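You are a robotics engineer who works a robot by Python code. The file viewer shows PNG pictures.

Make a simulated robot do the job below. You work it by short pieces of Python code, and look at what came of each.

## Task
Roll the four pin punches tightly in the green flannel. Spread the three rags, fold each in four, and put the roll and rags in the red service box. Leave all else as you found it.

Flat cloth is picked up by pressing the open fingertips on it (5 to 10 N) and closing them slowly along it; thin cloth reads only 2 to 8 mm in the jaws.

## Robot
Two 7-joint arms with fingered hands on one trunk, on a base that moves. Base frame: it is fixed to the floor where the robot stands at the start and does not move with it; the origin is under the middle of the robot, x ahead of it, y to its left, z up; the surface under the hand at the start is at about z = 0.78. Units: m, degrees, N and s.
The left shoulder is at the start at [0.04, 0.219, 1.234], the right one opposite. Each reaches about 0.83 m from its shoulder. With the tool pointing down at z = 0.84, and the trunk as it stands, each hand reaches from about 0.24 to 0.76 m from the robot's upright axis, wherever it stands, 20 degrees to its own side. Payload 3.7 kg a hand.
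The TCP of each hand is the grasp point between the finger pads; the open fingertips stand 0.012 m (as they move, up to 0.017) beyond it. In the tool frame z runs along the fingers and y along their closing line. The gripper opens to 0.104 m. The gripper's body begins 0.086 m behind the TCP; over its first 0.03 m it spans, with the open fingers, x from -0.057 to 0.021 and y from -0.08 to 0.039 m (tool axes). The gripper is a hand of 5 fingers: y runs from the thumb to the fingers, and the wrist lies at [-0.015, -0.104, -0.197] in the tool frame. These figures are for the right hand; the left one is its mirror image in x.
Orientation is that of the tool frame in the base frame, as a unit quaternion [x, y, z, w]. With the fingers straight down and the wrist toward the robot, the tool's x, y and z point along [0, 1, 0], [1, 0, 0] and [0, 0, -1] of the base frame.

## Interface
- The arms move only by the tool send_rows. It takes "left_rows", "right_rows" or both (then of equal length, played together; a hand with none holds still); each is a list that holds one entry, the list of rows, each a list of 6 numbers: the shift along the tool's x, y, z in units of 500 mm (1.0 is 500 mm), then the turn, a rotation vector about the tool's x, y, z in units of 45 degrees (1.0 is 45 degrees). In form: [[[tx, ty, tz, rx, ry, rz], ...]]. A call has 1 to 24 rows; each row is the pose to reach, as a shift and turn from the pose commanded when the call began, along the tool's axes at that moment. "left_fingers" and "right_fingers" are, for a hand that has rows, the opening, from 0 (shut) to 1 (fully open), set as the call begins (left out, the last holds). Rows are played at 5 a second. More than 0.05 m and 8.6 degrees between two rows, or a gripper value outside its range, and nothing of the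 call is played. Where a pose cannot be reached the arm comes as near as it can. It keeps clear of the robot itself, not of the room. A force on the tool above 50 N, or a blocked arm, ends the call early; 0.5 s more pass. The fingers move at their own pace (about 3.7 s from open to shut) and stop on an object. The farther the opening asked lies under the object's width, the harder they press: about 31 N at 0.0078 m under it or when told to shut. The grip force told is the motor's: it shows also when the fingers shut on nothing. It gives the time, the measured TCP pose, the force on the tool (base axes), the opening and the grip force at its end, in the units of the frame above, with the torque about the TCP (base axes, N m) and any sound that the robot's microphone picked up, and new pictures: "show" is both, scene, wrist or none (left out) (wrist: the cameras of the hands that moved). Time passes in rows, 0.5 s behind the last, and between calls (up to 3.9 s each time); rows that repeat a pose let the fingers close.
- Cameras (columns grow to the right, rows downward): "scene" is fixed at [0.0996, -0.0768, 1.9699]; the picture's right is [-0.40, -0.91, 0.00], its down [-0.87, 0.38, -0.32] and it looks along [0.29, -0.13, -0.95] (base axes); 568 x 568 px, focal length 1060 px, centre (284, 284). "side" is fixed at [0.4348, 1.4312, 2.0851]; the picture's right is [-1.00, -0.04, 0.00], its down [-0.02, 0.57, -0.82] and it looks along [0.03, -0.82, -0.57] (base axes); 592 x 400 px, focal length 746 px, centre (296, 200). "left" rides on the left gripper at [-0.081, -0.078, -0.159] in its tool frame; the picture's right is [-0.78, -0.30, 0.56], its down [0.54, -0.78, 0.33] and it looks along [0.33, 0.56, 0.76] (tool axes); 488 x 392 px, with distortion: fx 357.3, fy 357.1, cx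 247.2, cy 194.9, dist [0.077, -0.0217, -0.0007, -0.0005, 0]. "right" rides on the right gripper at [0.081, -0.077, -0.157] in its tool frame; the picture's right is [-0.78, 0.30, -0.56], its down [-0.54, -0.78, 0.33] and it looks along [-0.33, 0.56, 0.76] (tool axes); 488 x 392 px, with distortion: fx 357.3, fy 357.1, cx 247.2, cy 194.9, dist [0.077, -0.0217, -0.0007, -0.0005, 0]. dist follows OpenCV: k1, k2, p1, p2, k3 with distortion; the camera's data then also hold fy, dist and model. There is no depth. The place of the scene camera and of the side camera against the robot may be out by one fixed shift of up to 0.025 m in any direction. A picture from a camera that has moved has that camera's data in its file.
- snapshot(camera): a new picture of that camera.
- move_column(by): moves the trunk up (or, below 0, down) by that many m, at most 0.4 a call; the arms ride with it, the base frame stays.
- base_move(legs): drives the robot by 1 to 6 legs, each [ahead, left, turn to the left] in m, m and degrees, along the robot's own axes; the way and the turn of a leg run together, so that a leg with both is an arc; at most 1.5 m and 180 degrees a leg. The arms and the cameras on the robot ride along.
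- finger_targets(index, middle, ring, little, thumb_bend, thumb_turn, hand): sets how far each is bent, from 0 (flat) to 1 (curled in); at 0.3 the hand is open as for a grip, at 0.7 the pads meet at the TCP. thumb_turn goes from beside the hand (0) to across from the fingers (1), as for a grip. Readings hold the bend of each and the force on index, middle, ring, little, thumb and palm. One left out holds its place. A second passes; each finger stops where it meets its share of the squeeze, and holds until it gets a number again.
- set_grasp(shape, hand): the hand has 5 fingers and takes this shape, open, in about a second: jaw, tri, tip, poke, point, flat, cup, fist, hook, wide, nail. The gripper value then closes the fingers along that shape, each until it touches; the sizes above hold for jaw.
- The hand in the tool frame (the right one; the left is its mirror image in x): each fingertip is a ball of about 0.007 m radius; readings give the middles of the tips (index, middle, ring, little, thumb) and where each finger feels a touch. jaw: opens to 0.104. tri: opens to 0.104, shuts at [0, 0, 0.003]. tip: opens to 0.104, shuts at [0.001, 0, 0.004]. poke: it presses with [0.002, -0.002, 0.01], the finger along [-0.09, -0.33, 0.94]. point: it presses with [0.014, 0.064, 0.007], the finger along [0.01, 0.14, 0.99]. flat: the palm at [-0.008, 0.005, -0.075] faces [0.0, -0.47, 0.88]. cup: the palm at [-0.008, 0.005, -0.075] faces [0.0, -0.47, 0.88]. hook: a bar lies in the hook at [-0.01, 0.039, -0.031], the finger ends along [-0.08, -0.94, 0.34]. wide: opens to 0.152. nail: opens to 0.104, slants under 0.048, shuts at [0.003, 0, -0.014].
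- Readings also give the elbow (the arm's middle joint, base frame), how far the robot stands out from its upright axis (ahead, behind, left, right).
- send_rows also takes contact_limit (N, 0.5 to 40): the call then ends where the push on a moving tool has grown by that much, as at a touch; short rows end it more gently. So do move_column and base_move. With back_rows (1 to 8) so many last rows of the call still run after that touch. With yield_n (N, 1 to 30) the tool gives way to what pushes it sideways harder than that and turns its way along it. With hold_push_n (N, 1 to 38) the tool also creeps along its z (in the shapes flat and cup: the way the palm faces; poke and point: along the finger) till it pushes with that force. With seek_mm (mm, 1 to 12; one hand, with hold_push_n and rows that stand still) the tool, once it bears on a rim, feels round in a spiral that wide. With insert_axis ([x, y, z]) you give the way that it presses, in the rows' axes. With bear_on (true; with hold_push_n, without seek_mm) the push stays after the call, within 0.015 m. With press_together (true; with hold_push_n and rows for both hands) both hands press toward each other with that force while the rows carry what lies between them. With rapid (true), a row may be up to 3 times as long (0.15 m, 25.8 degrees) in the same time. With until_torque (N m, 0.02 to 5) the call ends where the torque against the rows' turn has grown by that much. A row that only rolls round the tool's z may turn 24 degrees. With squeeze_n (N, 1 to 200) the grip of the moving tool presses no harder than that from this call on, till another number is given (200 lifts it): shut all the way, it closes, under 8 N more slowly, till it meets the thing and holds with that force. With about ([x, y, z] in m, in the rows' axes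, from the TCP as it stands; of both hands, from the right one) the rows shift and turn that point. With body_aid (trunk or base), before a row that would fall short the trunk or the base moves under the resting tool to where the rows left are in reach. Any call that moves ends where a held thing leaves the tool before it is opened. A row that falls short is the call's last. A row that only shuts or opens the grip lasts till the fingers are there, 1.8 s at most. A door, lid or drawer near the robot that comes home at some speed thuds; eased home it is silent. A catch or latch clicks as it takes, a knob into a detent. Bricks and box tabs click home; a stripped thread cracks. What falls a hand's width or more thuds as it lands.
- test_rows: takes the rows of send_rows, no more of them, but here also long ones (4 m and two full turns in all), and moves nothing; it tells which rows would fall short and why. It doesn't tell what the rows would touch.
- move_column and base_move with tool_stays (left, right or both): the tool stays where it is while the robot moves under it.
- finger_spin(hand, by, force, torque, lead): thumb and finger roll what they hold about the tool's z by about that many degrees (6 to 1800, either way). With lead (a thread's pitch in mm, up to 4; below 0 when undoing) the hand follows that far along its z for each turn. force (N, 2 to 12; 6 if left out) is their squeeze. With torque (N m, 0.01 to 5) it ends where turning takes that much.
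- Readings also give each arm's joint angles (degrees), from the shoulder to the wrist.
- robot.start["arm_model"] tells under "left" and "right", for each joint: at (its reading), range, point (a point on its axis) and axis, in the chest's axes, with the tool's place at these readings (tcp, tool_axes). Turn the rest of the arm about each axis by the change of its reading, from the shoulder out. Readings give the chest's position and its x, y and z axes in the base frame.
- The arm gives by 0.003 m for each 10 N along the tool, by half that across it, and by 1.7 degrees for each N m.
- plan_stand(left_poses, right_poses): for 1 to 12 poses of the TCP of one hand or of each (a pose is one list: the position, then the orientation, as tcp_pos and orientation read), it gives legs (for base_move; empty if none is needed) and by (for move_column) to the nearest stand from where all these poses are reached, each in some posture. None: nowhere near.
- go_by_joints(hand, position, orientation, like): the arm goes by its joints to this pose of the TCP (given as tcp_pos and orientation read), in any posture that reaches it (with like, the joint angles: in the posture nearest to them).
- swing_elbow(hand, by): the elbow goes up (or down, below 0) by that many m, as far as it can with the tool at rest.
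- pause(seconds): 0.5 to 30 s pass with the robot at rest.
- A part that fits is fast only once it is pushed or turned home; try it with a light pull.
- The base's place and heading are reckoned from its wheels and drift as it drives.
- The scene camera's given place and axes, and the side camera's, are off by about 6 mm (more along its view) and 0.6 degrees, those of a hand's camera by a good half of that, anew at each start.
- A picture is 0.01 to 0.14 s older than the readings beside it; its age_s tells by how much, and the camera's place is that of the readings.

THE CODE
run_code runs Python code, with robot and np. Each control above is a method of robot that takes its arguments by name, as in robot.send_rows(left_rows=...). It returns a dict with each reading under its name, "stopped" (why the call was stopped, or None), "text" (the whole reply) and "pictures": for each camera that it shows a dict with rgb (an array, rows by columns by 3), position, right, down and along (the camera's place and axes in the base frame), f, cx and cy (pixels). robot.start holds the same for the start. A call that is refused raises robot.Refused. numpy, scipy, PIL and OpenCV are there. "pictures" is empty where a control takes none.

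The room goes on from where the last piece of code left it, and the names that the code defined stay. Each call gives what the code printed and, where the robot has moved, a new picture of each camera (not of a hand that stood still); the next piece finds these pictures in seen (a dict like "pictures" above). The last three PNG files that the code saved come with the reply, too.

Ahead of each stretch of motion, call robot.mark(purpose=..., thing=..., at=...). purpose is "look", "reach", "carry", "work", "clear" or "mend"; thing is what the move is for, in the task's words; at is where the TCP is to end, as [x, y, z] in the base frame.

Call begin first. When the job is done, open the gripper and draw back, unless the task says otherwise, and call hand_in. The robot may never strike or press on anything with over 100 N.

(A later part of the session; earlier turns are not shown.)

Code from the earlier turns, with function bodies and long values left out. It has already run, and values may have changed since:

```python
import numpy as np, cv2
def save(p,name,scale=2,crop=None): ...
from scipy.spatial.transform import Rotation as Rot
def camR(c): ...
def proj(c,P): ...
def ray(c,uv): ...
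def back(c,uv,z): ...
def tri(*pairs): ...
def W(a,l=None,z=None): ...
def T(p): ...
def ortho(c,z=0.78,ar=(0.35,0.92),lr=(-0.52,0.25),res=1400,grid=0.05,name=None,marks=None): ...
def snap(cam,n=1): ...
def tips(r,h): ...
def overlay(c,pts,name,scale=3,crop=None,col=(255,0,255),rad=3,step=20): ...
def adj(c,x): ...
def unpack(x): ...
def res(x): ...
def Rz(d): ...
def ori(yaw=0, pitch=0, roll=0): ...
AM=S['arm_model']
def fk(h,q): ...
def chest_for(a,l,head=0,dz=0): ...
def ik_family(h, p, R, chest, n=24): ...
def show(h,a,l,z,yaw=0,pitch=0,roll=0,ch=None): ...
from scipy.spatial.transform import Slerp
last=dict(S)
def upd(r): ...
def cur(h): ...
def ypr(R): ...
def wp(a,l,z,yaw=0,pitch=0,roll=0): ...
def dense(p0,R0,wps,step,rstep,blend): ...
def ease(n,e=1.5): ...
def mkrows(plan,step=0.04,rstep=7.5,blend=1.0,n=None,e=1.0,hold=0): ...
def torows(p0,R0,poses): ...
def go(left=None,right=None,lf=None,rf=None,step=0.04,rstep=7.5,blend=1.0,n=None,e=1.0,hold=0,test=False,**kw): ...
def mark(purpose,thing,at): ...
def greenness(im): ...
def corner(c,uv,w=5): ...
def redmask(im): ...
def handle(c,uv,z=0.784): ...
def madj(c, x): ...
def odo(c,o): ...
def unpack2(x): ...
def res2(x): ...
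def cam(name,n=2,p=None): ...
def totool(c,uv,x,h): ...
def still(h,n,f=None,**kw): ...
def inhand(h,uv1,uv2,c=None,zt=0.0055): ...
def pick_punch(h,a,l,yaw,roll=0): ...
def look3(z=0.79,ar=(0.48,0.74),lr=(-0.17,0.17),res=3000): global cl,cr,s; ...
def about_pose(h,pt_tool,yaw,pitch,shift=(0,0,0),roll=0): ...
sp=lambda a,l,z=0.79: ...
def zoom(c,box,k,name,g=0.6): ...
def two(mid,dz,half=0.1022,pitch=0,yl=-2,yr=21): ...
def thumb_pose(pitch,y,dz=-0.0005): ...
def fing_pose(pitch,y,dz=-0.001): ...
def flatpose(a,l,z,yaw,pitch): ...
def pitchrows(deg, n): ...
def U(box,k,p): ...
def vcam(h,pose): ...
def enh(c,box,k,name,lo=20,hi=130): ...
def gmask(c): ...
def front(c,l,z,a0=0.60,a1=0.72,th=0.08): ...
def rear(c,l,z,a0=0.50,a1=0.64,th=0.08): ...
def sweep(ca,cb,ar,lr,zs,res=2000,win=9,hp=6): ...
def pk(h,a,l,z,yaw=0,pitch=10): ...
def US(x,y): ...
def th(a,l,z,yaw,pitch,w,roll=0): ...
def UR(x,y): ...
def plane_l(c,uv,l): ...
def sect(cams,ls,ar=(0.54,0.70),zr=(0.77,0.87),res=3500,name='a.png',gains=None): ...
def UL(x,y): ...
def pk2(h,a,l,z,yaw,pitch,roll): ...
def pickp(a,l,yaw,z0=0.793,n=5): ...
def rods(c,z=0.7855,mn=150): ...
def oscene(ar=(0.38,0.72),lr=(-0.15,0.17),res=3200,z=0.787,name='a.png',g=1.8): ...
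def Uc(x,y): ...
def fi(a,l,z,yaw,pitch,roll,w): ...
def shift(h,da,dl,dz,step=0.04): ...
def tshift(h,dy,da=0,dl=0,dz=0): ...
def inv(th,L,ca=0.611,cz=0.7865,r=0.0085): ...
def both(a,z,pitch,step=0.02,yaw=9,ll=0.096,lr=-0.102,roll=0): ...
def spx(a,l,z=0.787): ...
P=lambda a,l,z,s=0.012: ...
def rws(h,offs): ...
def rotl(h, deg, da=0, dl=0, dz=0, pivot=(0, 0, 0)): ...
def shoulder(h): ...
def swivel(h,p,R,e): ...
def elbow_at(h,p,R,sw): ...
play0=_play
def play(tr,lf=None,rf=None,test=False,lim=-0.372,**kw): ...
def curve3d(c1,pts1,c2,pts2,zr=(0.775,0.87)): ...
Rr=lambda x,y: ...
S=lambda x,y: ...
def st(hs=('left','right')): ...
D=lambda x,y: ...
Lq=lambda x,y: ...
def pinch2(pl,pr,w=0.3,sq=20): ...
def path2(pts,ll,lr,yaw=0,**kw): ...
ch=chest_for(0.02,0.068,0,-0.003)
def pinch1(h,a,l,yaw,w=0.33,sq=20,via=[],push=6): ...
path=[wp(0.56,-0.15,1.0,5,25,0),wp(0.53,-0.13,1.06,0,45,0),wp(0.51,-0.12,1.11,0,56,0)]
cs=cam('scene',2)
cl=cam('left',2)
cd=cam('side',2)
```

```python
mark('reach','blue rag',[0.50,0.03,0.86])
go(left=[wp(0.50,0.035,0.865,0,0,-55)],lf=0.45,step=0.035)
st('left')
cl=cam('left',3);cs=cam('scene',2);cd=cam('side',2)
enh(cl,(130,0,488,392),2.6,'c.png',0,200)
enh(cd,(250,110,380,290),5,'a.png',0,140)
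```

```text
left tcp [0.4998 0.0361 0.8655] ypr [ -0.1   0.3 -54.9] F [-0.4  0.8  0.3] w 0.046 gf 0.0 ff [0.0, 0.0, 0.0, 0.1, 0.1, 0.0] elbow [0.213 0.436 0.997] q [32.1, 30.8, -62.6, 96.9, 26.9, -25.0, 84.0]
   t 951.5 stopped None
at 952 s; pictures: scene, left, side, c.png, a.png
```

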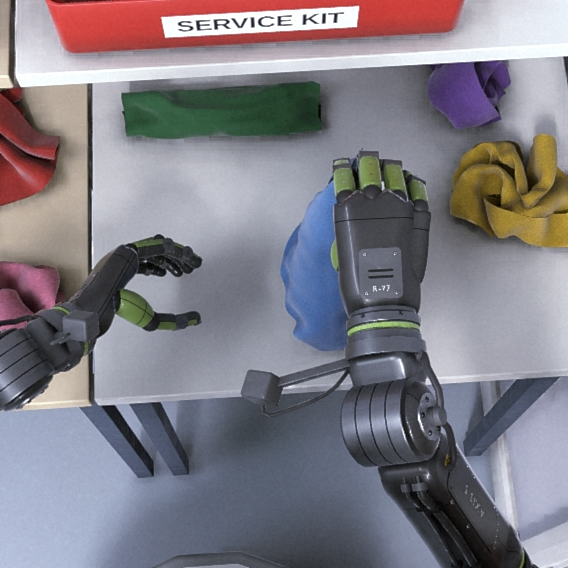

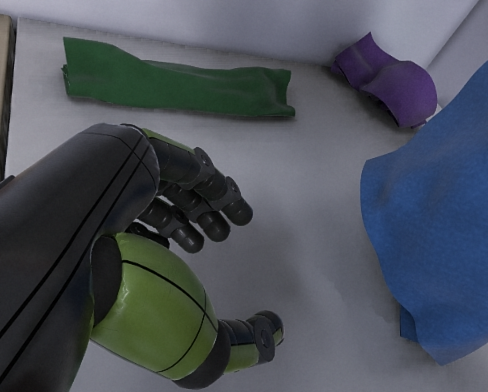

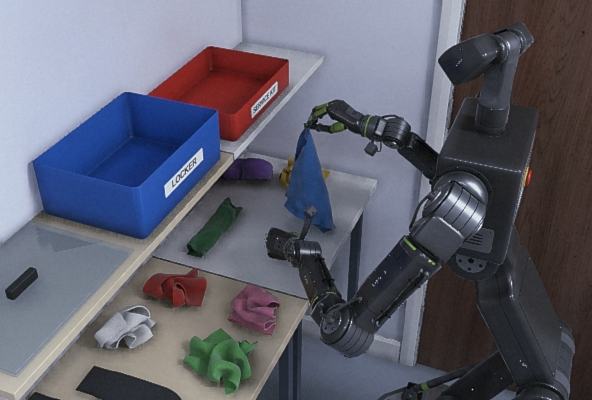

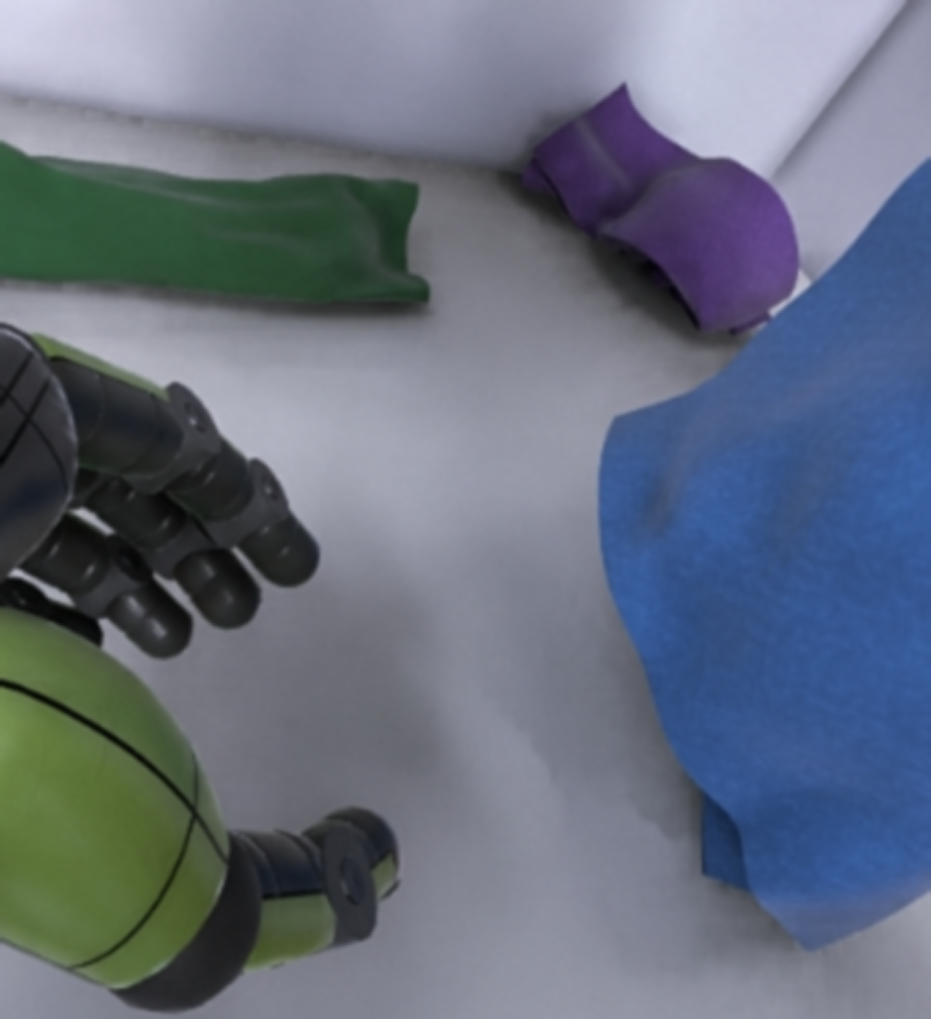

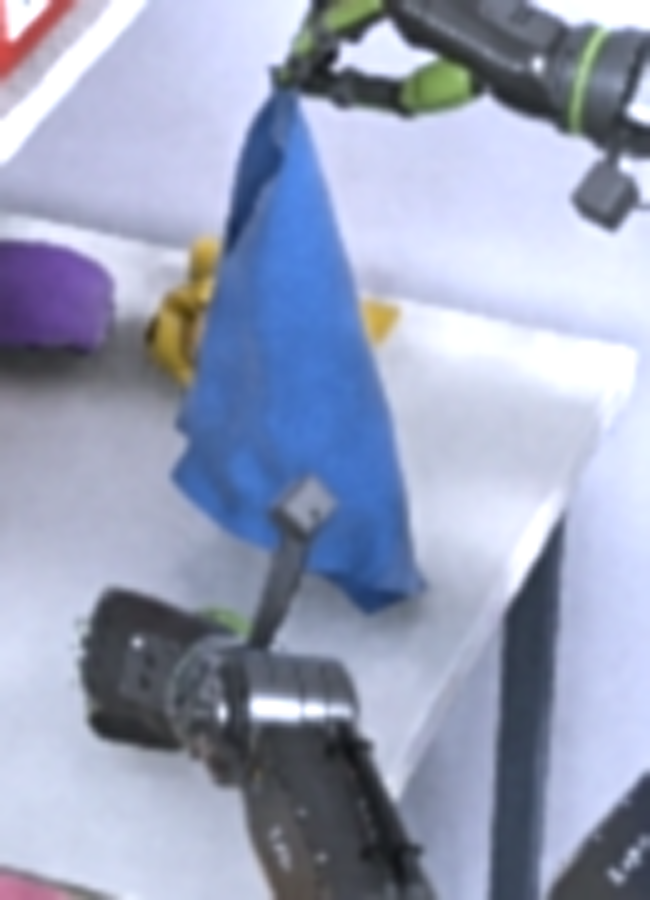

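```python
P=T(tri((cl,(130+615/2.6,417/2.6)),(cd,(250+173/5,110+477/5)))[0]);print(P.round(3),tri((cl,(130+615/2.6,417/2.6)),(cd,(250+173/5,110+477/5)))[1:])
for nm,c in (('scene',cs),):
    print(proj(c,W(P)[None]))
f=lambda x,y:(130+x/2.6,y/2.6)
g=lambda x,y:(250+x/5,110+y/5)
print(curve3d(cl,[f(600,500),f(612,590),f(650,690),f(690,780),f(745,850)],cd,[g(173,477),g(200,510),g(240,540),g(275,552),g(320,575),g(365,610)],(0.78,0.9)))
print(curve3d(cl,[f(660,405),f(720,372),f(800,292),f(860,230),f(925,160)],cd,[g(173,477),g(190,440),g(182,420),g(195,380),g(215,290),g(250,210),g(285,150)],(0.8,1.1)))
enh(cs,(260,200,350,360),6,'b.png',0,170)
```

```text
[ 0.572 -0.089  0.866] ([0.00288243858697297, 0.0028824385869730463],)
[[302.119  220.6935]]
[[ 0.5651 -0.1031  0.8361  0.0226]
 [ 0.5427 -0.1076  0.8168  0.0135]
 [ 0.5083 -0.1028  0.8138  0.0419]
 [ 0.4894 -0.133   0.78    0.5566]
 [ 0.4652 -0.1386  0.78    5.1286]]
[[ 0.569  -0.1006  0.8754  0.1235]
 [ 0.5854 -0.1384  0.8739  0.0118]
 [ 0.5711 -0.1197  0.9161  0.1455]
 [ 0.5632 -0.109   0.9402  0.0488]
 [ 0.5572 -0.1002  0.9613  0.1726]]
at 952 s; pictures: b.png
```

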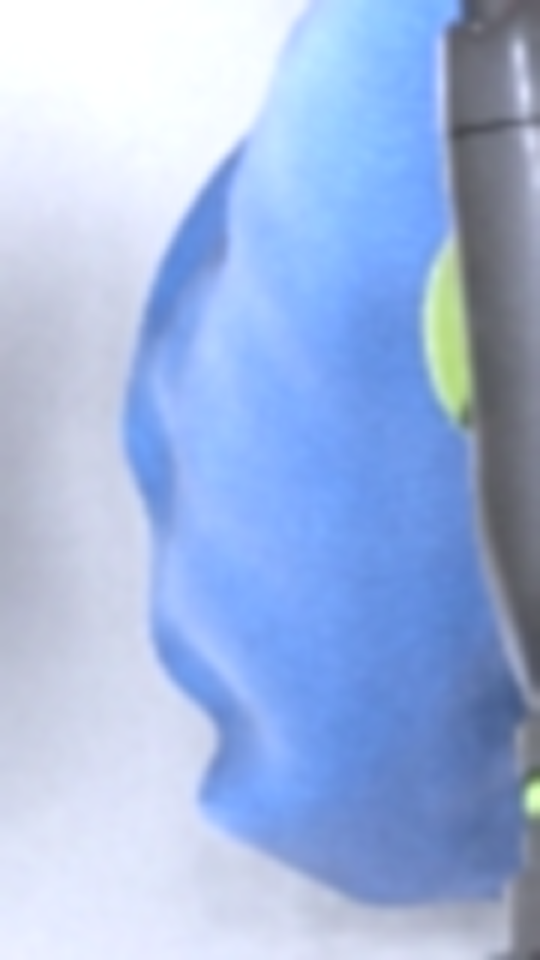

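```python
mark('reach','blue rag',[0.56,0.035,0.885])
L=[wp(0.53,0.06,0.88,-22,0,-55),wp(0.56,0.04,0.89,-45,0,-55)];R=[wp(0.48,-0.085,1.11,36,56,0)]
go(left=L,right=R,step=0.03,rstep=5,test=True)
show('right',0.48,-0.085,1.11,36,56,0,ch)
```

```text
swivel 26 elbow l min -0.309
['every row is in reach', 'left fingertips at the last pose, as now bent (base frame): [[0.546, -0.189, 0.892], [0.554, -0.184, 0.878], [0.566, -0.18, 0.866], [0.584, -0.174, 0.862], [0.523, -0.13, 0.888]]', 'right fingertips at the last pose, as now bent (base frame): [[0.427, -0.238, 1.116], [0.427, -0.256, 1.112], [0.43, -0.272, 1.113], [0.425, -0.29, 1.121], [0.421, -0.247, 1.112]]']
right (0.48, -0.085, 1.11, 36, 56, 0)
    0 [  7.   2.  17. 133.  62. -65. -34.] [ 0.117 -0.168  0.92 ] [ 0.309 -0.228  1.134]
    15 [  4.  15.  11. 133.  63. -53. -26.] [ 0.1   -0.236  0.928] [ 0.309 -0.228  1.134]
    30 [  2.  28.   4. 133.  61. -40. -17.] [ 0.09  -0.301  0.954] [ 0.309 -0.228  1.134]
    45 [  2.  41.  -3. 133.  55. -28.  -3.] [ 0.087 -0.359  0.994] [ 0.309 -0.228  1.134]
    60 [  4.  54. -12. 133.  35. -18.  23.] [ 0.093 -0.406  1.047] [ 0.309 -0.228  1.134]
    75 [ 13.  67. -27. 133. -10. -14.  74.] [ 0.107 -0.439  1.108] [ 0.309 -0.228  1.134]
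    90 [ 43.  77. -63. 133. -45. -21. 116.] [ 0.128 -0.455  1.173] [ 0.309 -0.228  1.134]
at 952 s; pictures: scene, side
```

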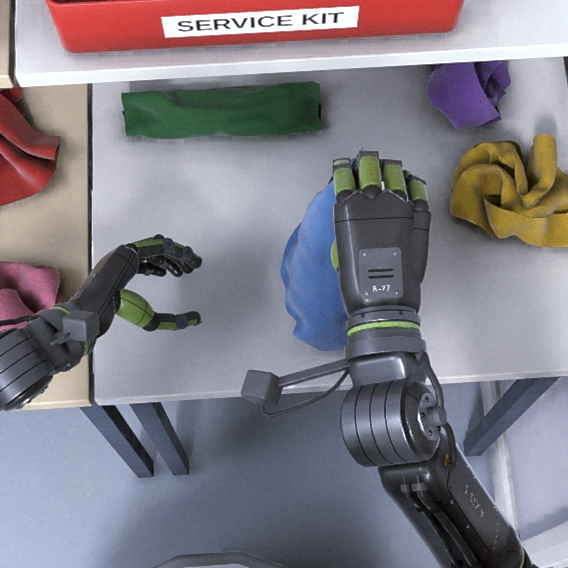

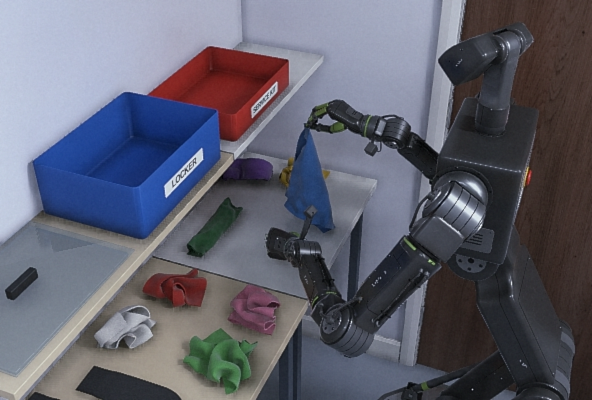

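```python
go(left=L,right=R,step=0.03,rstep=5)
st()
```

```text
left tcp [0.5491 0.0469 0.8859] ypr [-36.2  -0.  -55. ] F [-0.5  0.   0.8] w 0.0463 gf 0.1 ff [0.0, 0.0, 0.0, 0.0, 0.0, 0.0] elbow [0.366 0.343 1.182] q [84.0, 11.9, -140.5, 53.6, 34.9, 45.2, 121.6]
right tcp [ 0.4865 -0.0907  1.1101] ypr [28.9 56.1 -0.1] F [ 0.8 -0.   0. ] w 0.001 gf 20.4 ff [0.0, 0.0, 0.0, 0.1, 0.1, 0.0] elbow [ 0.094 -0.395  1.029] q [2.9, 51.1, -10.9, 137.1, 15.4, -25.7, 37.8]
   t 954.1 stopped stopped in row 10 (right hand): the arm was blocked; the commanded pose is now the measured one
at 954 s; pictures: scene, right, left, side
```

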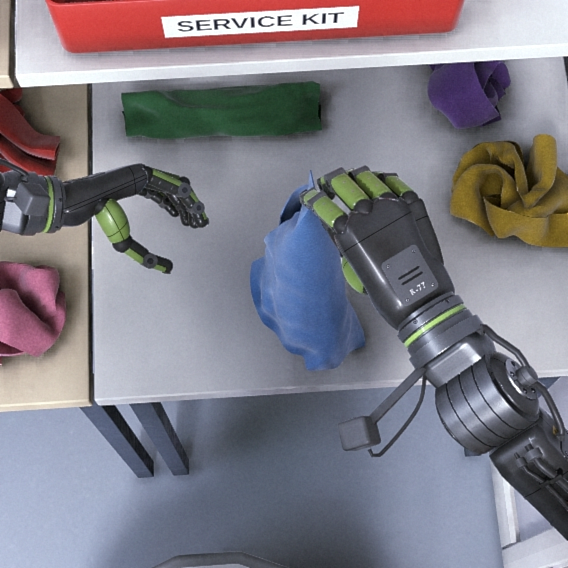

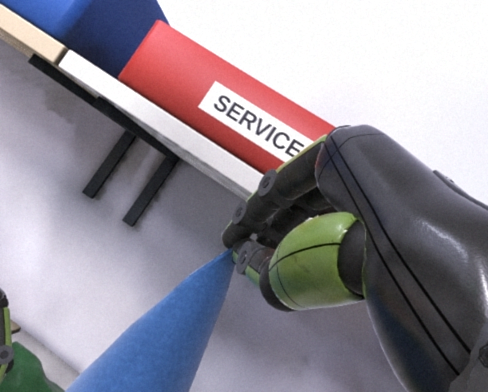

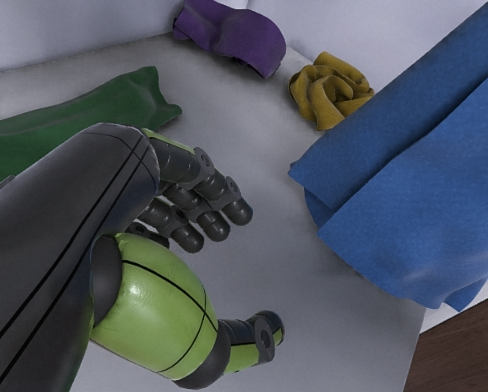

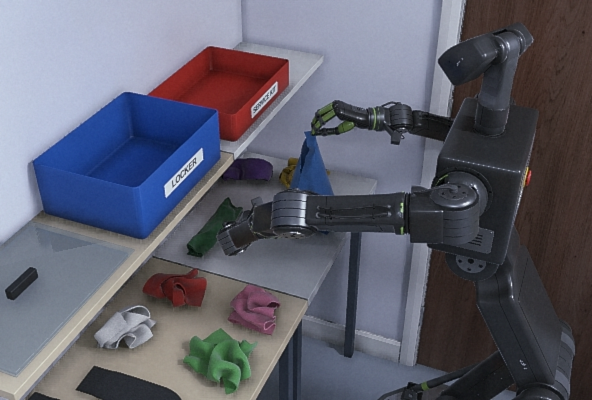

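```python
cl=cam('left',3);cs=cam('scene',2);cd=cam('side',2)
enh(cl,(130,0,488,392),2.6,'c.png',0,200)
enh(cd,(250,110,380,290),5,'a.png',0,140)
enh(cs,(160,170,360,370),5,'b.png',0,170)
```

```text
at 955 s; pictures: c.png, a.png, b.png
```

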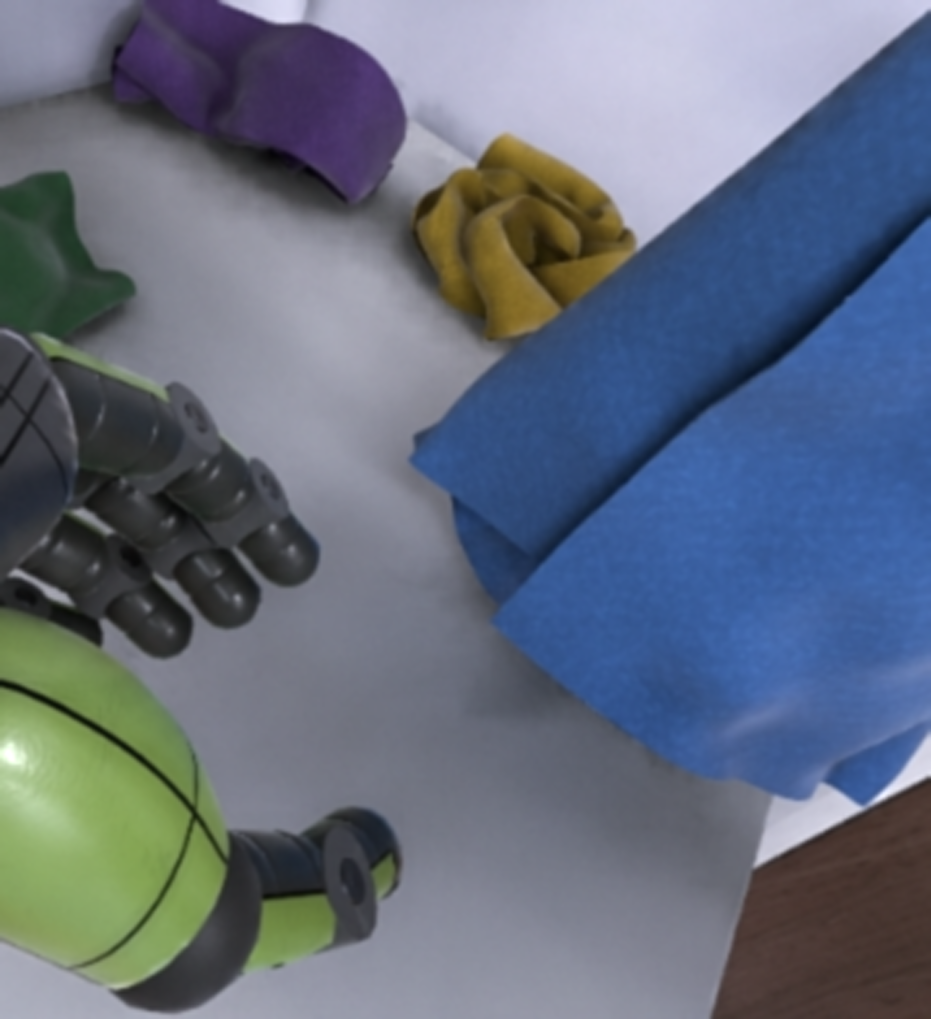

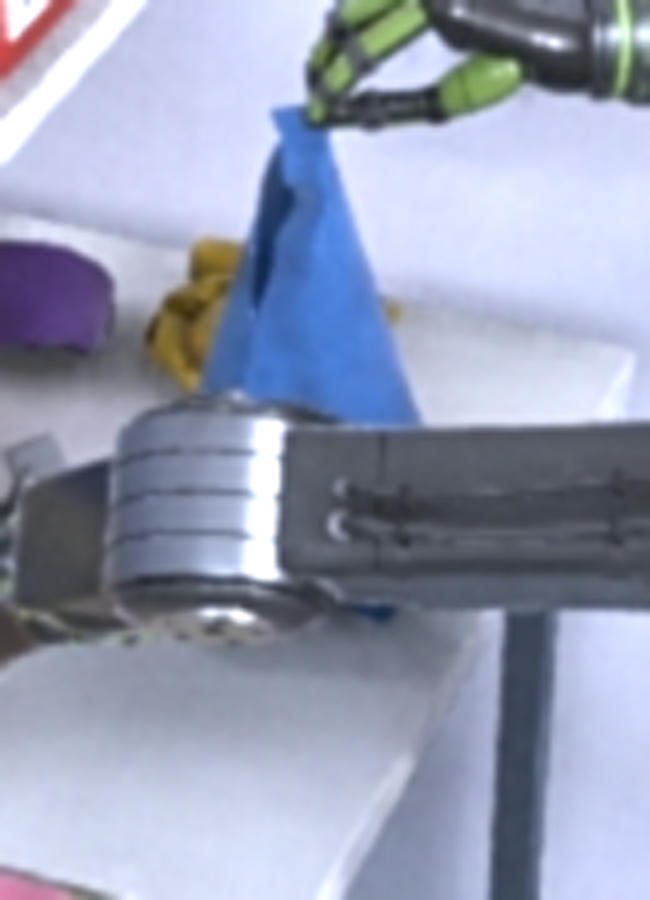

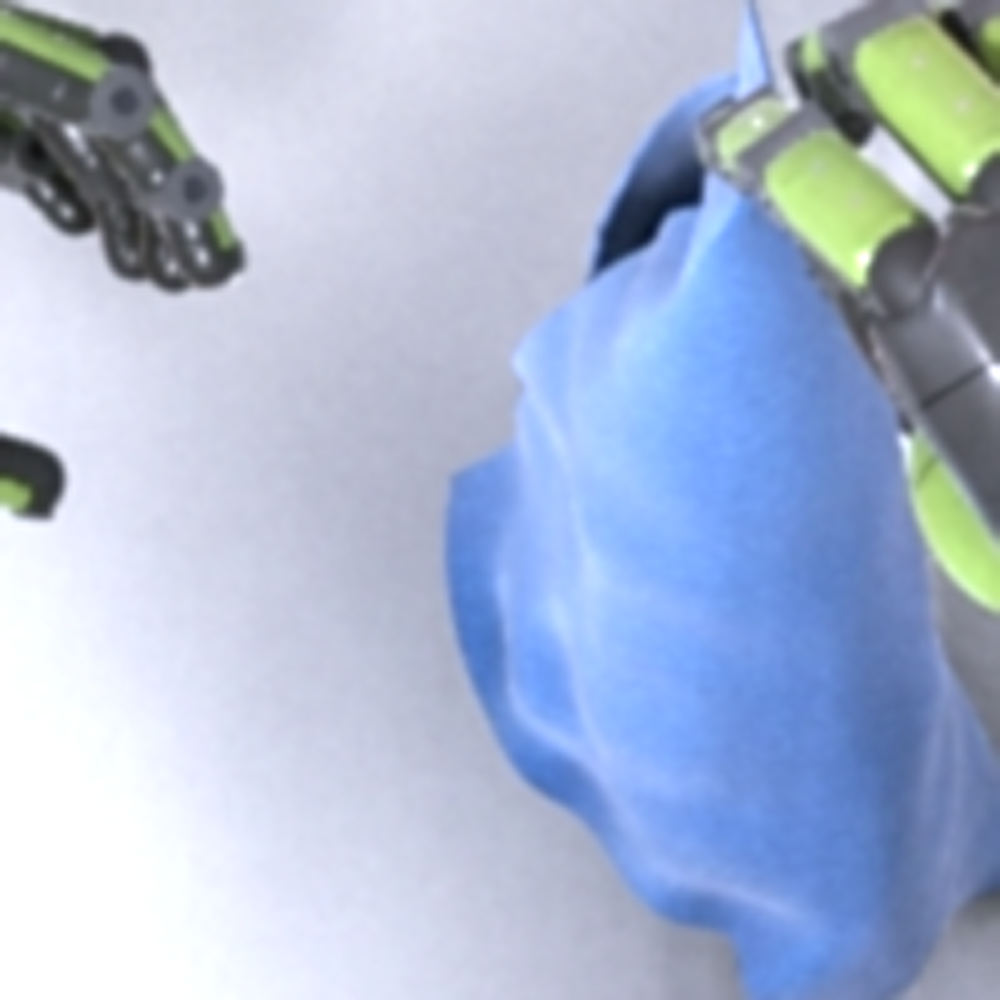

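```python
def jac(h,q):
    m=AM[h];R=np.eye(3);t=np.zeros(3);pts=[];axs=[]
    for i in range(7):
        p=np.array(m['point'][i]);ax=np.array(m['axis'][i]);ax=ax/np.linalg.norm(ax)
        pts.append(R@p+t);axs.append(R@ax)
        Ri=Rot.from_rotvec(ax*np.radians(q[i]-m['at'][i])).as_matrix()
        t=R@(p-Ri@p)+t;R=R@Ri
    tc=R@np.array(m['tcp'])+t;Rt=R@np.array(m['tool_axes']).T
    J=np.array([np.r_[np.cross(a,tc-p),a] for a,p in zip(axs,pts)]).T
    return tc,Rt,np.array(pts),J
def simq(h,q,poses,chest,w=np.ones(7)):
    cp,cR=chest;q=np.array(q,float);out=[];Wi=np.diag(1/np.array(w))
    for p,R in poses:
        pc=cR.T@(p-cp);Rc=cR.T@R
        for it in range(6):
            tc,Rt,pts,J=jac(h,q)
            e=np.r_[pc-tc,Rot.from_matrix(Rc@Rt.T).as_rotvec()]
            dq=Wi@J.T@np.linalg.solve(J@Wi@J.T+1e-5*np.eye(6),e)
            q=q+np.degrees(dq)*min(1,0.15/max(1e-9,np.abs(dq).max()))
        out.append((q.copy(),T((jac(h,q)[2]@cR.T+cp).T).T))
    return out
def lin(ps,n=14):
    o=[]
    for A,Bp in zip(ps[:-1],ps[1:]):
        a=wp(*A);b=wp(*Bp);sl=Slerp([0,1],Rot.from_matrix([a[1],b[1]]))
        o+=[(a[0]+(b[0]-a[0])*s,sl(s).as_matrix()) for s in np.linspace(0,1,n)[1:]]
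    return o
LOG=[('right',[30.2,18.5,-23.2,77.4,18.1,-72.0,18.7],[(0.5895,-0.1455,0.797,0,-8,0),(0.58,-0.16,0.86,15,0,0),(0.56,-0.15,0.88,45,0,0)],[31.5,32.7,-22.4,88.7,55.9,-73.2,-25.3]),
('right',[31.5,32.7,-22.4,88.7,55.9,-73.2,-25.3],[(0.56,-0.15,0.88,45,0,0),(0.53,-0.06,0.86,82,0,0),(0.523,-0.031,0.789,92,0,0)],[38.9,18.4,-36.8,64.6,70.1,-78,-73.3]),
('right',[41.8,21.6,-34.8,76.4,71.8,-85.6,-62.7],[(0.522,-0.031,0.868,92,0,0),(0.52,-0.033,0.93,90,0,0),(0.505,-0.045,0.962,65,6,0),(0.48,-0.08,0.965,20,14,0),(0.459,-0.11,0.965,0,16,0)],[9,23.6,-19.7,136.7,1.3,-88.3,30.4]),
('right',[9,23.6,-19.7,136.7,1.3,-88.3,30.4],[(0.459,-0.11,0.965,0,16,0),(0.56,-0.09,0.95,0,0,0),(0.561,-0.089,0.875,0,0,0)],[25.3,14.8,-22.7,99.5,8.7,-82.9,24.7]),
('right',[5.5,35.3,-0.6,115.6,25.6,-66.8,16.7],[(0.52,-0.25,0.919,0,14,0),(0.55,-0.18,0.91,35,6,0),(0.59,-0.07,0.87,85,0,0),(0.595,-0.056,0.841,90,0,0)],[52.9,15.3,-36.1,46.7,73,-81.3,-79]),
('right',[30.8,32.3,-20.5,100.8,34.8,-74.5,10.7],[(0.583,-0.159,0.937,15,6,0),(0.56,-0.15,1.0,5,25,0),(0.53,-0.13,1.06,0,45,0),(0.509,-0.12,1.11,0,56,0)],[5.8,22.6,-15.8,140.7,-18.9,-55.1,34.1]),
('right',[5.8,22.6,-15.8,140.7,-18.9,-55.1,34.1],[(0.509,-0.12,1.11,0,56,0),(0.4865,-0.0907,1.11,29,56,0)],[2.9,51.1,-10.9,137.1,15.4,-25.7,37.8]),
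('left',[32.1,30.8,-62.6,96.9,26.9,-25.0,84.0],[(0.5,0.036,0.8655,0,0,-55),(0.53,0.06,0.88,-22,0,-55),(0.549,0.047,0.886,-36,0,-55)],[84.0,11.9,-140.5,53.6,34.9,45.2,121.6])]
chn=(np.array(last['chest position']),np.array(last['chest axes']).T)
for h,q0,ps,q1 in LOG:
    o=simq(h,q0,lin(ps),chn)
    e1=T((jac(h,q1)[2]@chn[1].T+chn[0]).T).T[3]
    print(h,o[-1][0].round(0),q1,o[-1][1][3].round(3),e1.round(3))
```

```text
right [ 32.  33. -22.  87.  57. -73. -27.] [31.5, 32.7, -22.4, 88.7, 55.9, -73.2, -25.3] [ 0.222 -0.312  1.01 ] [ 0.221 -0.313  1.01 ]
right [ 39.  18. -36.  64.  70. -78. -74.] [38.9, 18.4, -36.8, 64.6, 70.1, -78, -73.3] [ 0.266 -0.235  1.003] [ 0.266 -0.236  1.004]
right [  8.  23. -18. 136.   2. -87.  29.] [9, 23.6, -19.7, 136.7, 1.3, -88.3, 30.4] [ 0.124 -0.266  0.942] [ 0.127 -0.27   0.944]
right [ 26.  15. -23.  99.   9. -82.  25.] [25.3, 14.8, -22.7, 99.5, 8.7, -82.9, 24.7] [ 0.213 -0.223  0.961] [ 0.211 -0.221  0.96 ]
right [ 54.  14. -36.  44.  73. -81. -80.] [52.9, 15.3, -36.1, 46.7, 73, -81.3, -79] [ 0.322 -0.214  1.061] [ 0.319 -0.219  1.057]
right [  5.  22. -14. 140. -17. -54.  33.] [5.8, 22.6, -15.8, 140.7, -18.9, -55.1, 34.1] [ 0.11  -0.262  0.938] [ 0.112 -0.266  0.939]
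right [  3.  52. -11. 136.  16. -25.  38.] [2.9, 51.1, -10.9, 137.1, 15.4, -25.7, 37.8] [ 0.094 -0.395  1.032] [ 0.094 -0.393  1.03 ]
left [  86.    8. -151.   53.   48.   49.  117.] [84.0, 11.9, -140.5, 53.6, 34.9, 45.2, 121.6] [0.37  0.325 1.192] [0.366 0.346 1.182]
at 955 s; pictures: none, as the robot has not moved
```

```python
def chest_now(): return (np.array(last['chest position']),np.array(last['chest axes']).T)
def predict(h,poses,q=None,chest=None):
    o=simq(h,last[h+'_joint angles'] if q is None else q,[(x[0],x[1]) for x in poses],chest or chest_now())
    Q=np.array([x[0] for x in o]);P=np.array([x[1] for x in o]);return Q,P
def play(tr,lf=None,rf=None,test=False,lim=-0.362,**kw):
    for h in tr:
        Q,P=predict(h,tr[h]);rg=np.array(AM[h]['range'])
        mg=np.minimum(Q-rg[:,0],rg[:,1]-Q).min(0)
        if test: print(h,'elbow l min %.3f max %.3f zmax %.3f wrist l min %.3f'%(P[:,3,1].min(),P[:,3,1].max(),P[:,3,2].max(),P[:,5,1].min()),'q end',Q[-1].round(0),'margin',mg.round(0))
        elif h=='right':
            m=P[:,3,1].min()
            if m<lim and m<P[0,3,1]-0.002: raise RuntimeError(f'right elbow would reach l={m:.3f}')
    if test=='q': return
    return play0(tr,lf,rf,test,**kw)
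mark('mend','blue rag',[0.4865,-0.091,1.11])
r=upd(robot.swing_elbow(hand='right',by=-0.085));st('right')
print([l for l in r['text'].split('\n') if 'leant' in l])
```

```text
right tcp [ 0.4866 -0.0909  1.1098] ypr [28.8 56.3 -0. ] F [0.6 0.2 0.3] w 0.001 gf 20.1 ff [0.1, 0.0, 0.1, 0.1, 0.1, 0.0] elbow [ 0.085 -0.293  0.947] q [0.4, 26.3, 3.0, 137.2, 44.3, -39.5, -5.5]
   t 956.5 stopped None
['the right forearm leant on something, up to 10 N']
at 957 s; pictures: scene, side
```

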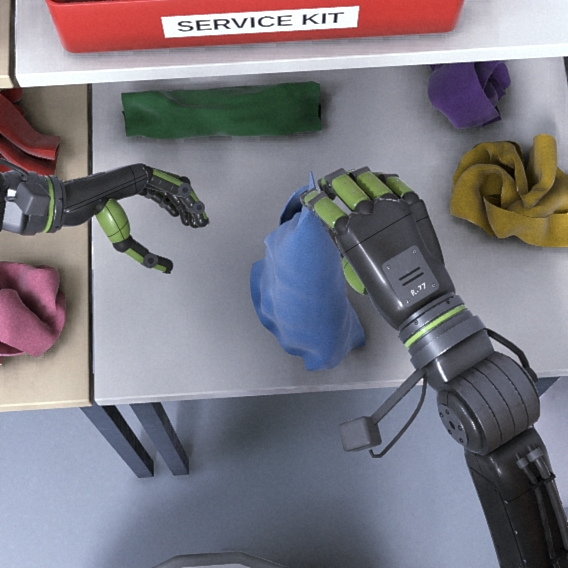

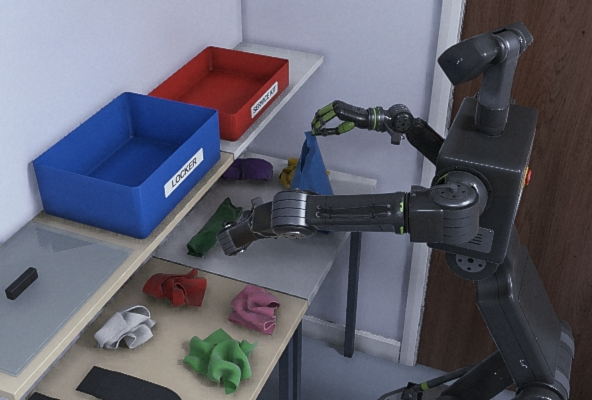

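```python
cl=cam('left',3);cs=cam('scene',3)
enh(cl,(260,100,488,330),4,'c.png',0,200)
enh(cs,(230,170,360,370),5,'b.png',0,170)
r=tri((cl,(321.2,239.2)),(cs,(250.4,265.6)));print(T(r[0]).round(3),r[1])
h_=lambda x,y:(160+x/5,170+y/5)
print(curve3d(cl,[f(560,677),f(620,725),f(700,775),f(780,797)],cs,[h_(452,478),h_(447,560),h_(465,660),h_(510,760),h_(580,820),h_(650,900),h_(730,930),h_(760,1000)],(0.78,0.9)).round(3))
print(curve3d(cl,[f(550,560),f(620,485),f(700,410),f(780,355),f(850,295)],cs,[h_(452,478),h_(515,442),h_(520,385),h_(513,360),h_(560,305),h_(660,235),h_(700,205)],(0.83,1.1)).round(3))
```

```text
[ 0.524 -0.028  0.86 ] [0.00047430487052629297, 0.0004743048705262975]
[[ 0.502 -0.027  0.859  0.144]
 [ 0.483 -0.029  0.857  0.147]
 [ 0.455 -0.046  0.843  0.116]
 [ 0.42  -0.087  0.816  0.06 ]]
[[ 0.523 -0.039  0.879  0.189]
 [ 0.522 -0.044  0.906  0.786]
 [ 0.52  -0.043  0.934  0.72 ]
 [ 0.515 -0.044  0.953  0.385]
 [ 0.513 -0.048  0.968  1.161]]
at 957 s; pictures: c.png, b.png
```

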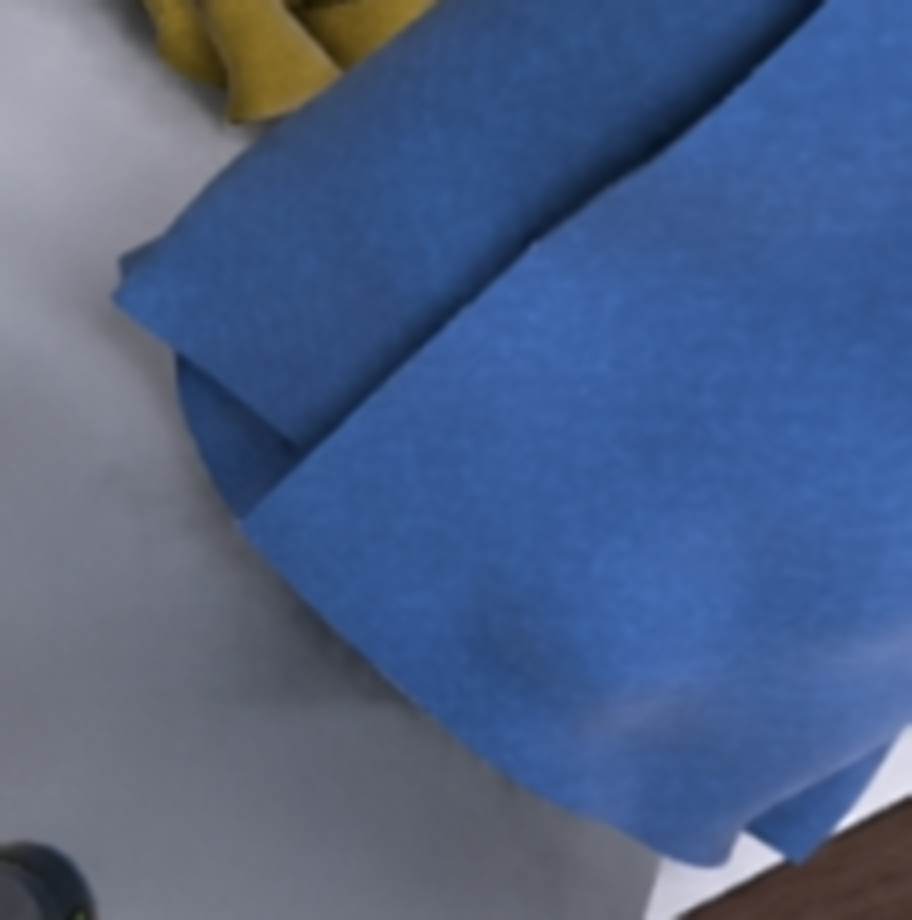

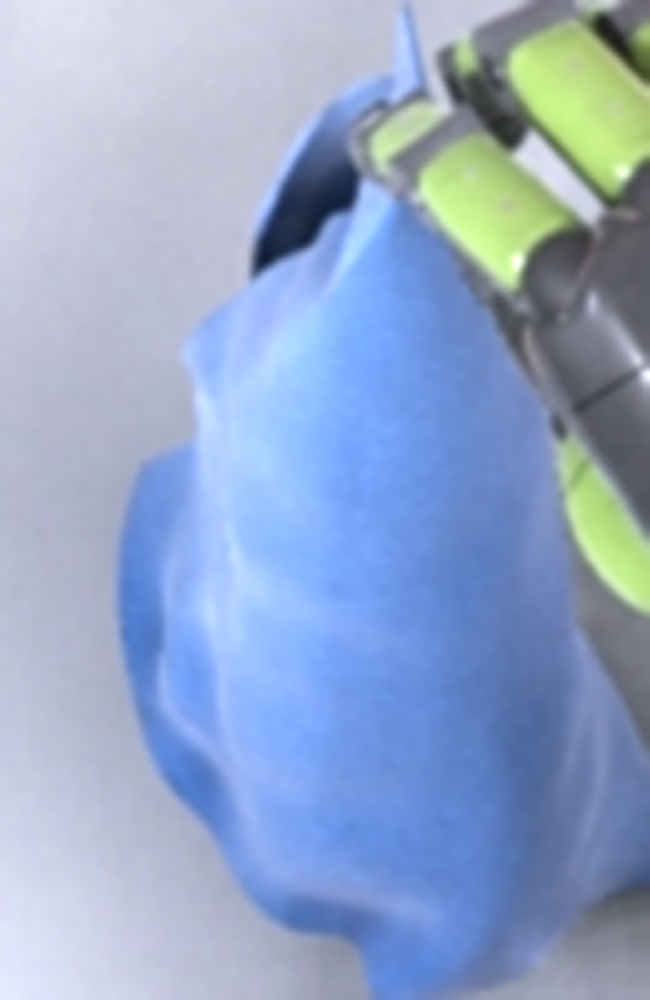

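```python
L=[wp(0.558,-0.026,0.882,-58,0,-42)]
go(left=L+[wp(0.508,-0.034,0.874,-58,0,-42)+(0.015,)],step=0.03,test=True)
show('left',0.558,-0.026,0.882,-58,0,-42,chest_now())
```

```text
left elbow l min 0.211 max 0.324 zmax 1.184 wrist l min 0.130 q end [  84.   -6. -147.   42.   26.   51.  122.] margin [ 86.  10.  -4.   3. 131.  44.  40.]
['every row is in reach', 'left fingertips at the last pose, as now bent (base frame): [[0.463, -0.24, 0.875], [0.475, -0.236, 0.864], [0.49, -0.235, 0.855], [0.509, -0.233, 0.855], [0.455, -0.177, 0.872]]']
left (0.558, -0.026, 0.882, -58, 0, -42)
at 957 s; pictures: scene, side
```

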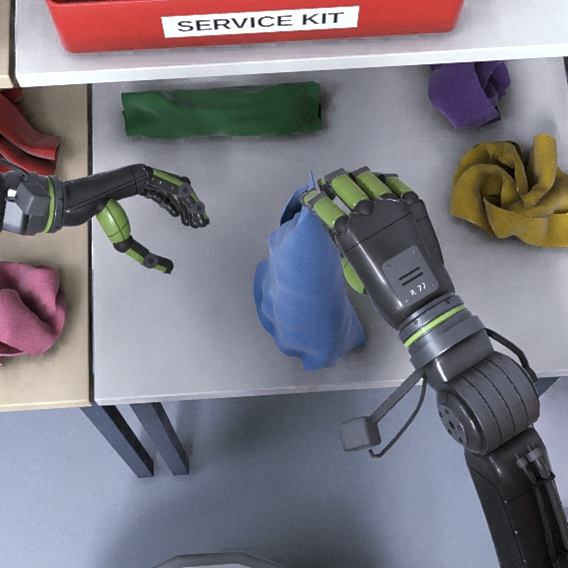

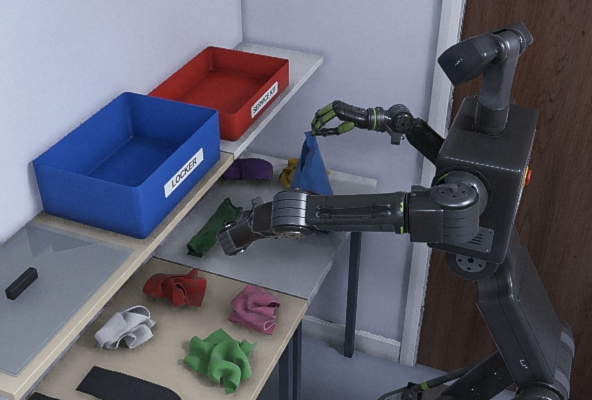

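```python
mark('reach','blue rag',[0.508,-0.034,0.874])
go(left=[wp(0.553,0.0,0.885,-50,0,-46),wp(0.548,-0.026,0.882,-57,0,-42)],lf=0.32,step=0.025)
st('left')
cl=cam('left',1)
```

```text
left tcp [ 0.5473 -0.0254  0.8823] ypr [-57.1   0.4 -41.9] F [-0.8 -0.2  0.7] w 0.0322 gf 0.0 ff [0.0, 0.0, 0.1, 0.0, 0.0, 0.0] elbow [0.358 0.236 1.144] q [76.4, -7.2, -134.3, 21.3, 7.7, 62.2, 131.1]
   t 959.5 stopped None
at 960 s; pictures: scene, left, side
```

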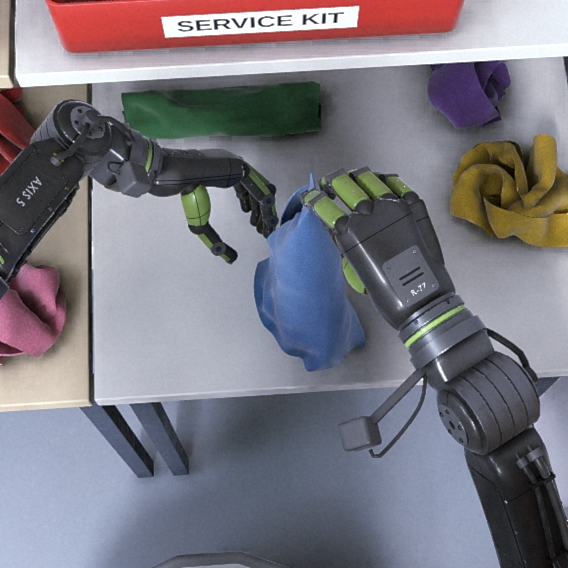

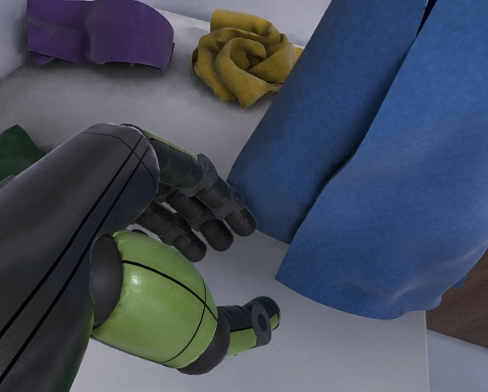

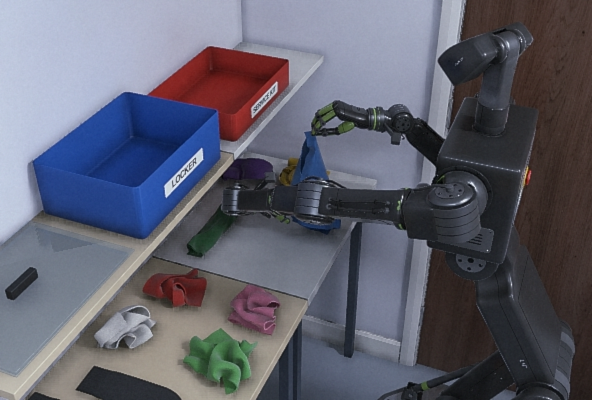

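```python
cl=cam('left',3);cs=cam('scene',3)
enh(cl,(180,130,440,392),4,'c.png',0,200)
enh(cs,(180,170,360,370),5,'b.png',0,170)
```

```text
at 960 s; pictures: c.png, b.png
```

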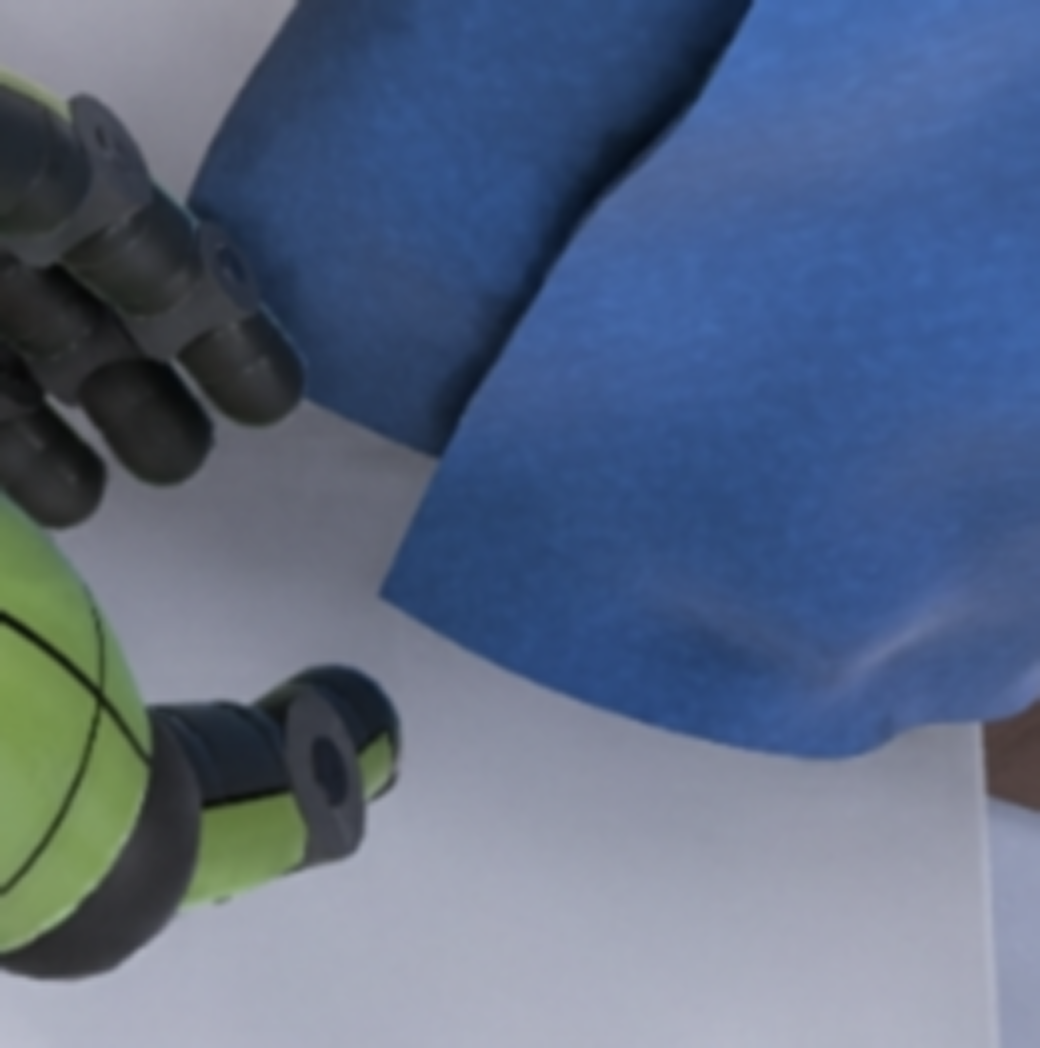

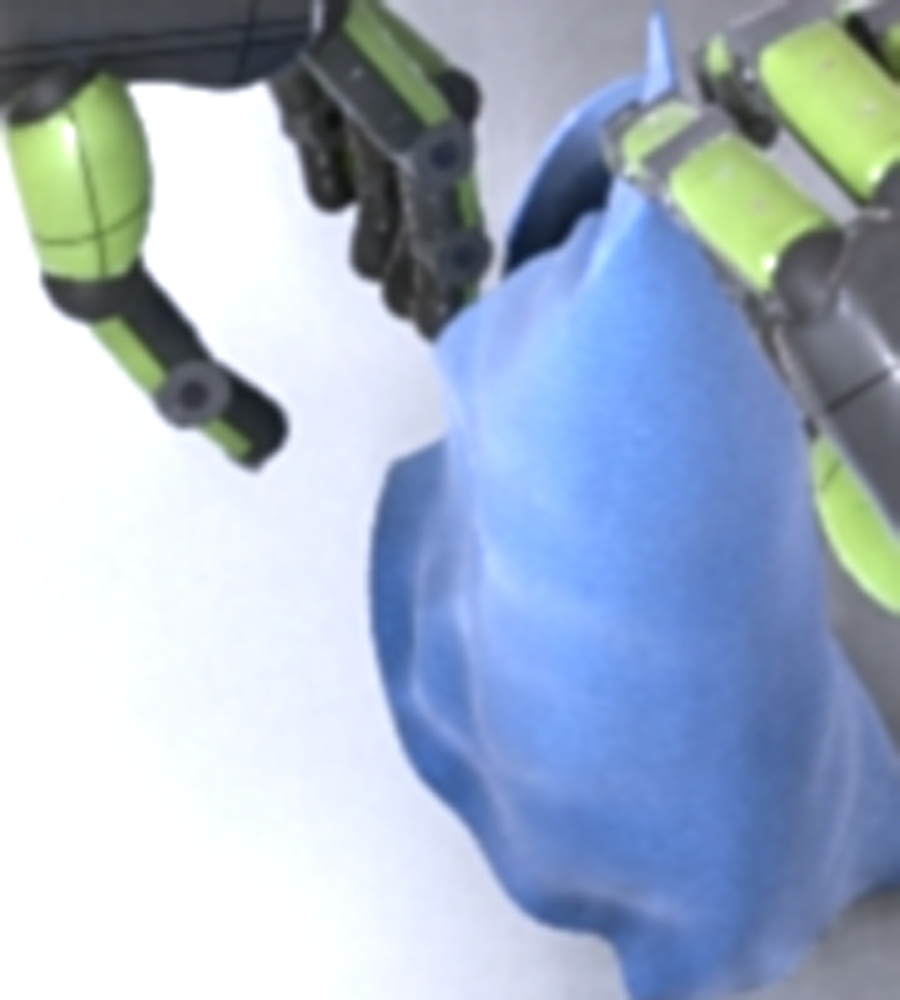

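```python
f=lambda x,y:(180+x/4,130+y/4);h_=lambda x,y:(180+x/5,170+y/5)
r=tri((cl,f(380,595)),(cs,h_(388,463)));print(T(r[0]).round(3),r[1])
print(curve3d(cl,[f(480,655),f(600,708),f(720,745)],cs,[h_(388,463),h_(370,550),h_(380,670),h_(420,770),h_(470,830)],(0.8,0.9)).round(3))
print(curve3d(cl,[f(440,458),f(520,322),f(590,210),f(690,105)],cs,[h_(388,463),h_(447,437),h_(450,390),h_(437,350),h_(480,295),h_(580,230),h_(605,205)],(0.83,1.1)).round(3))
print(T(np.array(tips(last,'left')).T).T.round(3))
```

```text
[ 0.529 -0.036  0.855] [0.0002121482831642607, 0.00021214828316421248]
[[ 0.513 -0.032  0.854  0.126]
 [ 0.494 -0.032  0.85   0.072]
 [ 0.474 -0.035  0.842  0.035]]
[[ 0.526 -0.049  0.876  0.12 ]
 [ 0.523 -0.051  0.909  0.206]
 [ 0.521 -0.049  0.933  0.016]
 [ 0.516 -0.049  0.952  0.157]]
[[ 0.554 -0.049  0.883]
 [ 0.565 -0.043  0.871]
 [ 0.578 -0.036  0.863]
 [ 0.594 -0.026  0.863]
 [ 0.532 -0.006  0.88 ]]
at 960 s; pictures: none, as the robot has not moved
```

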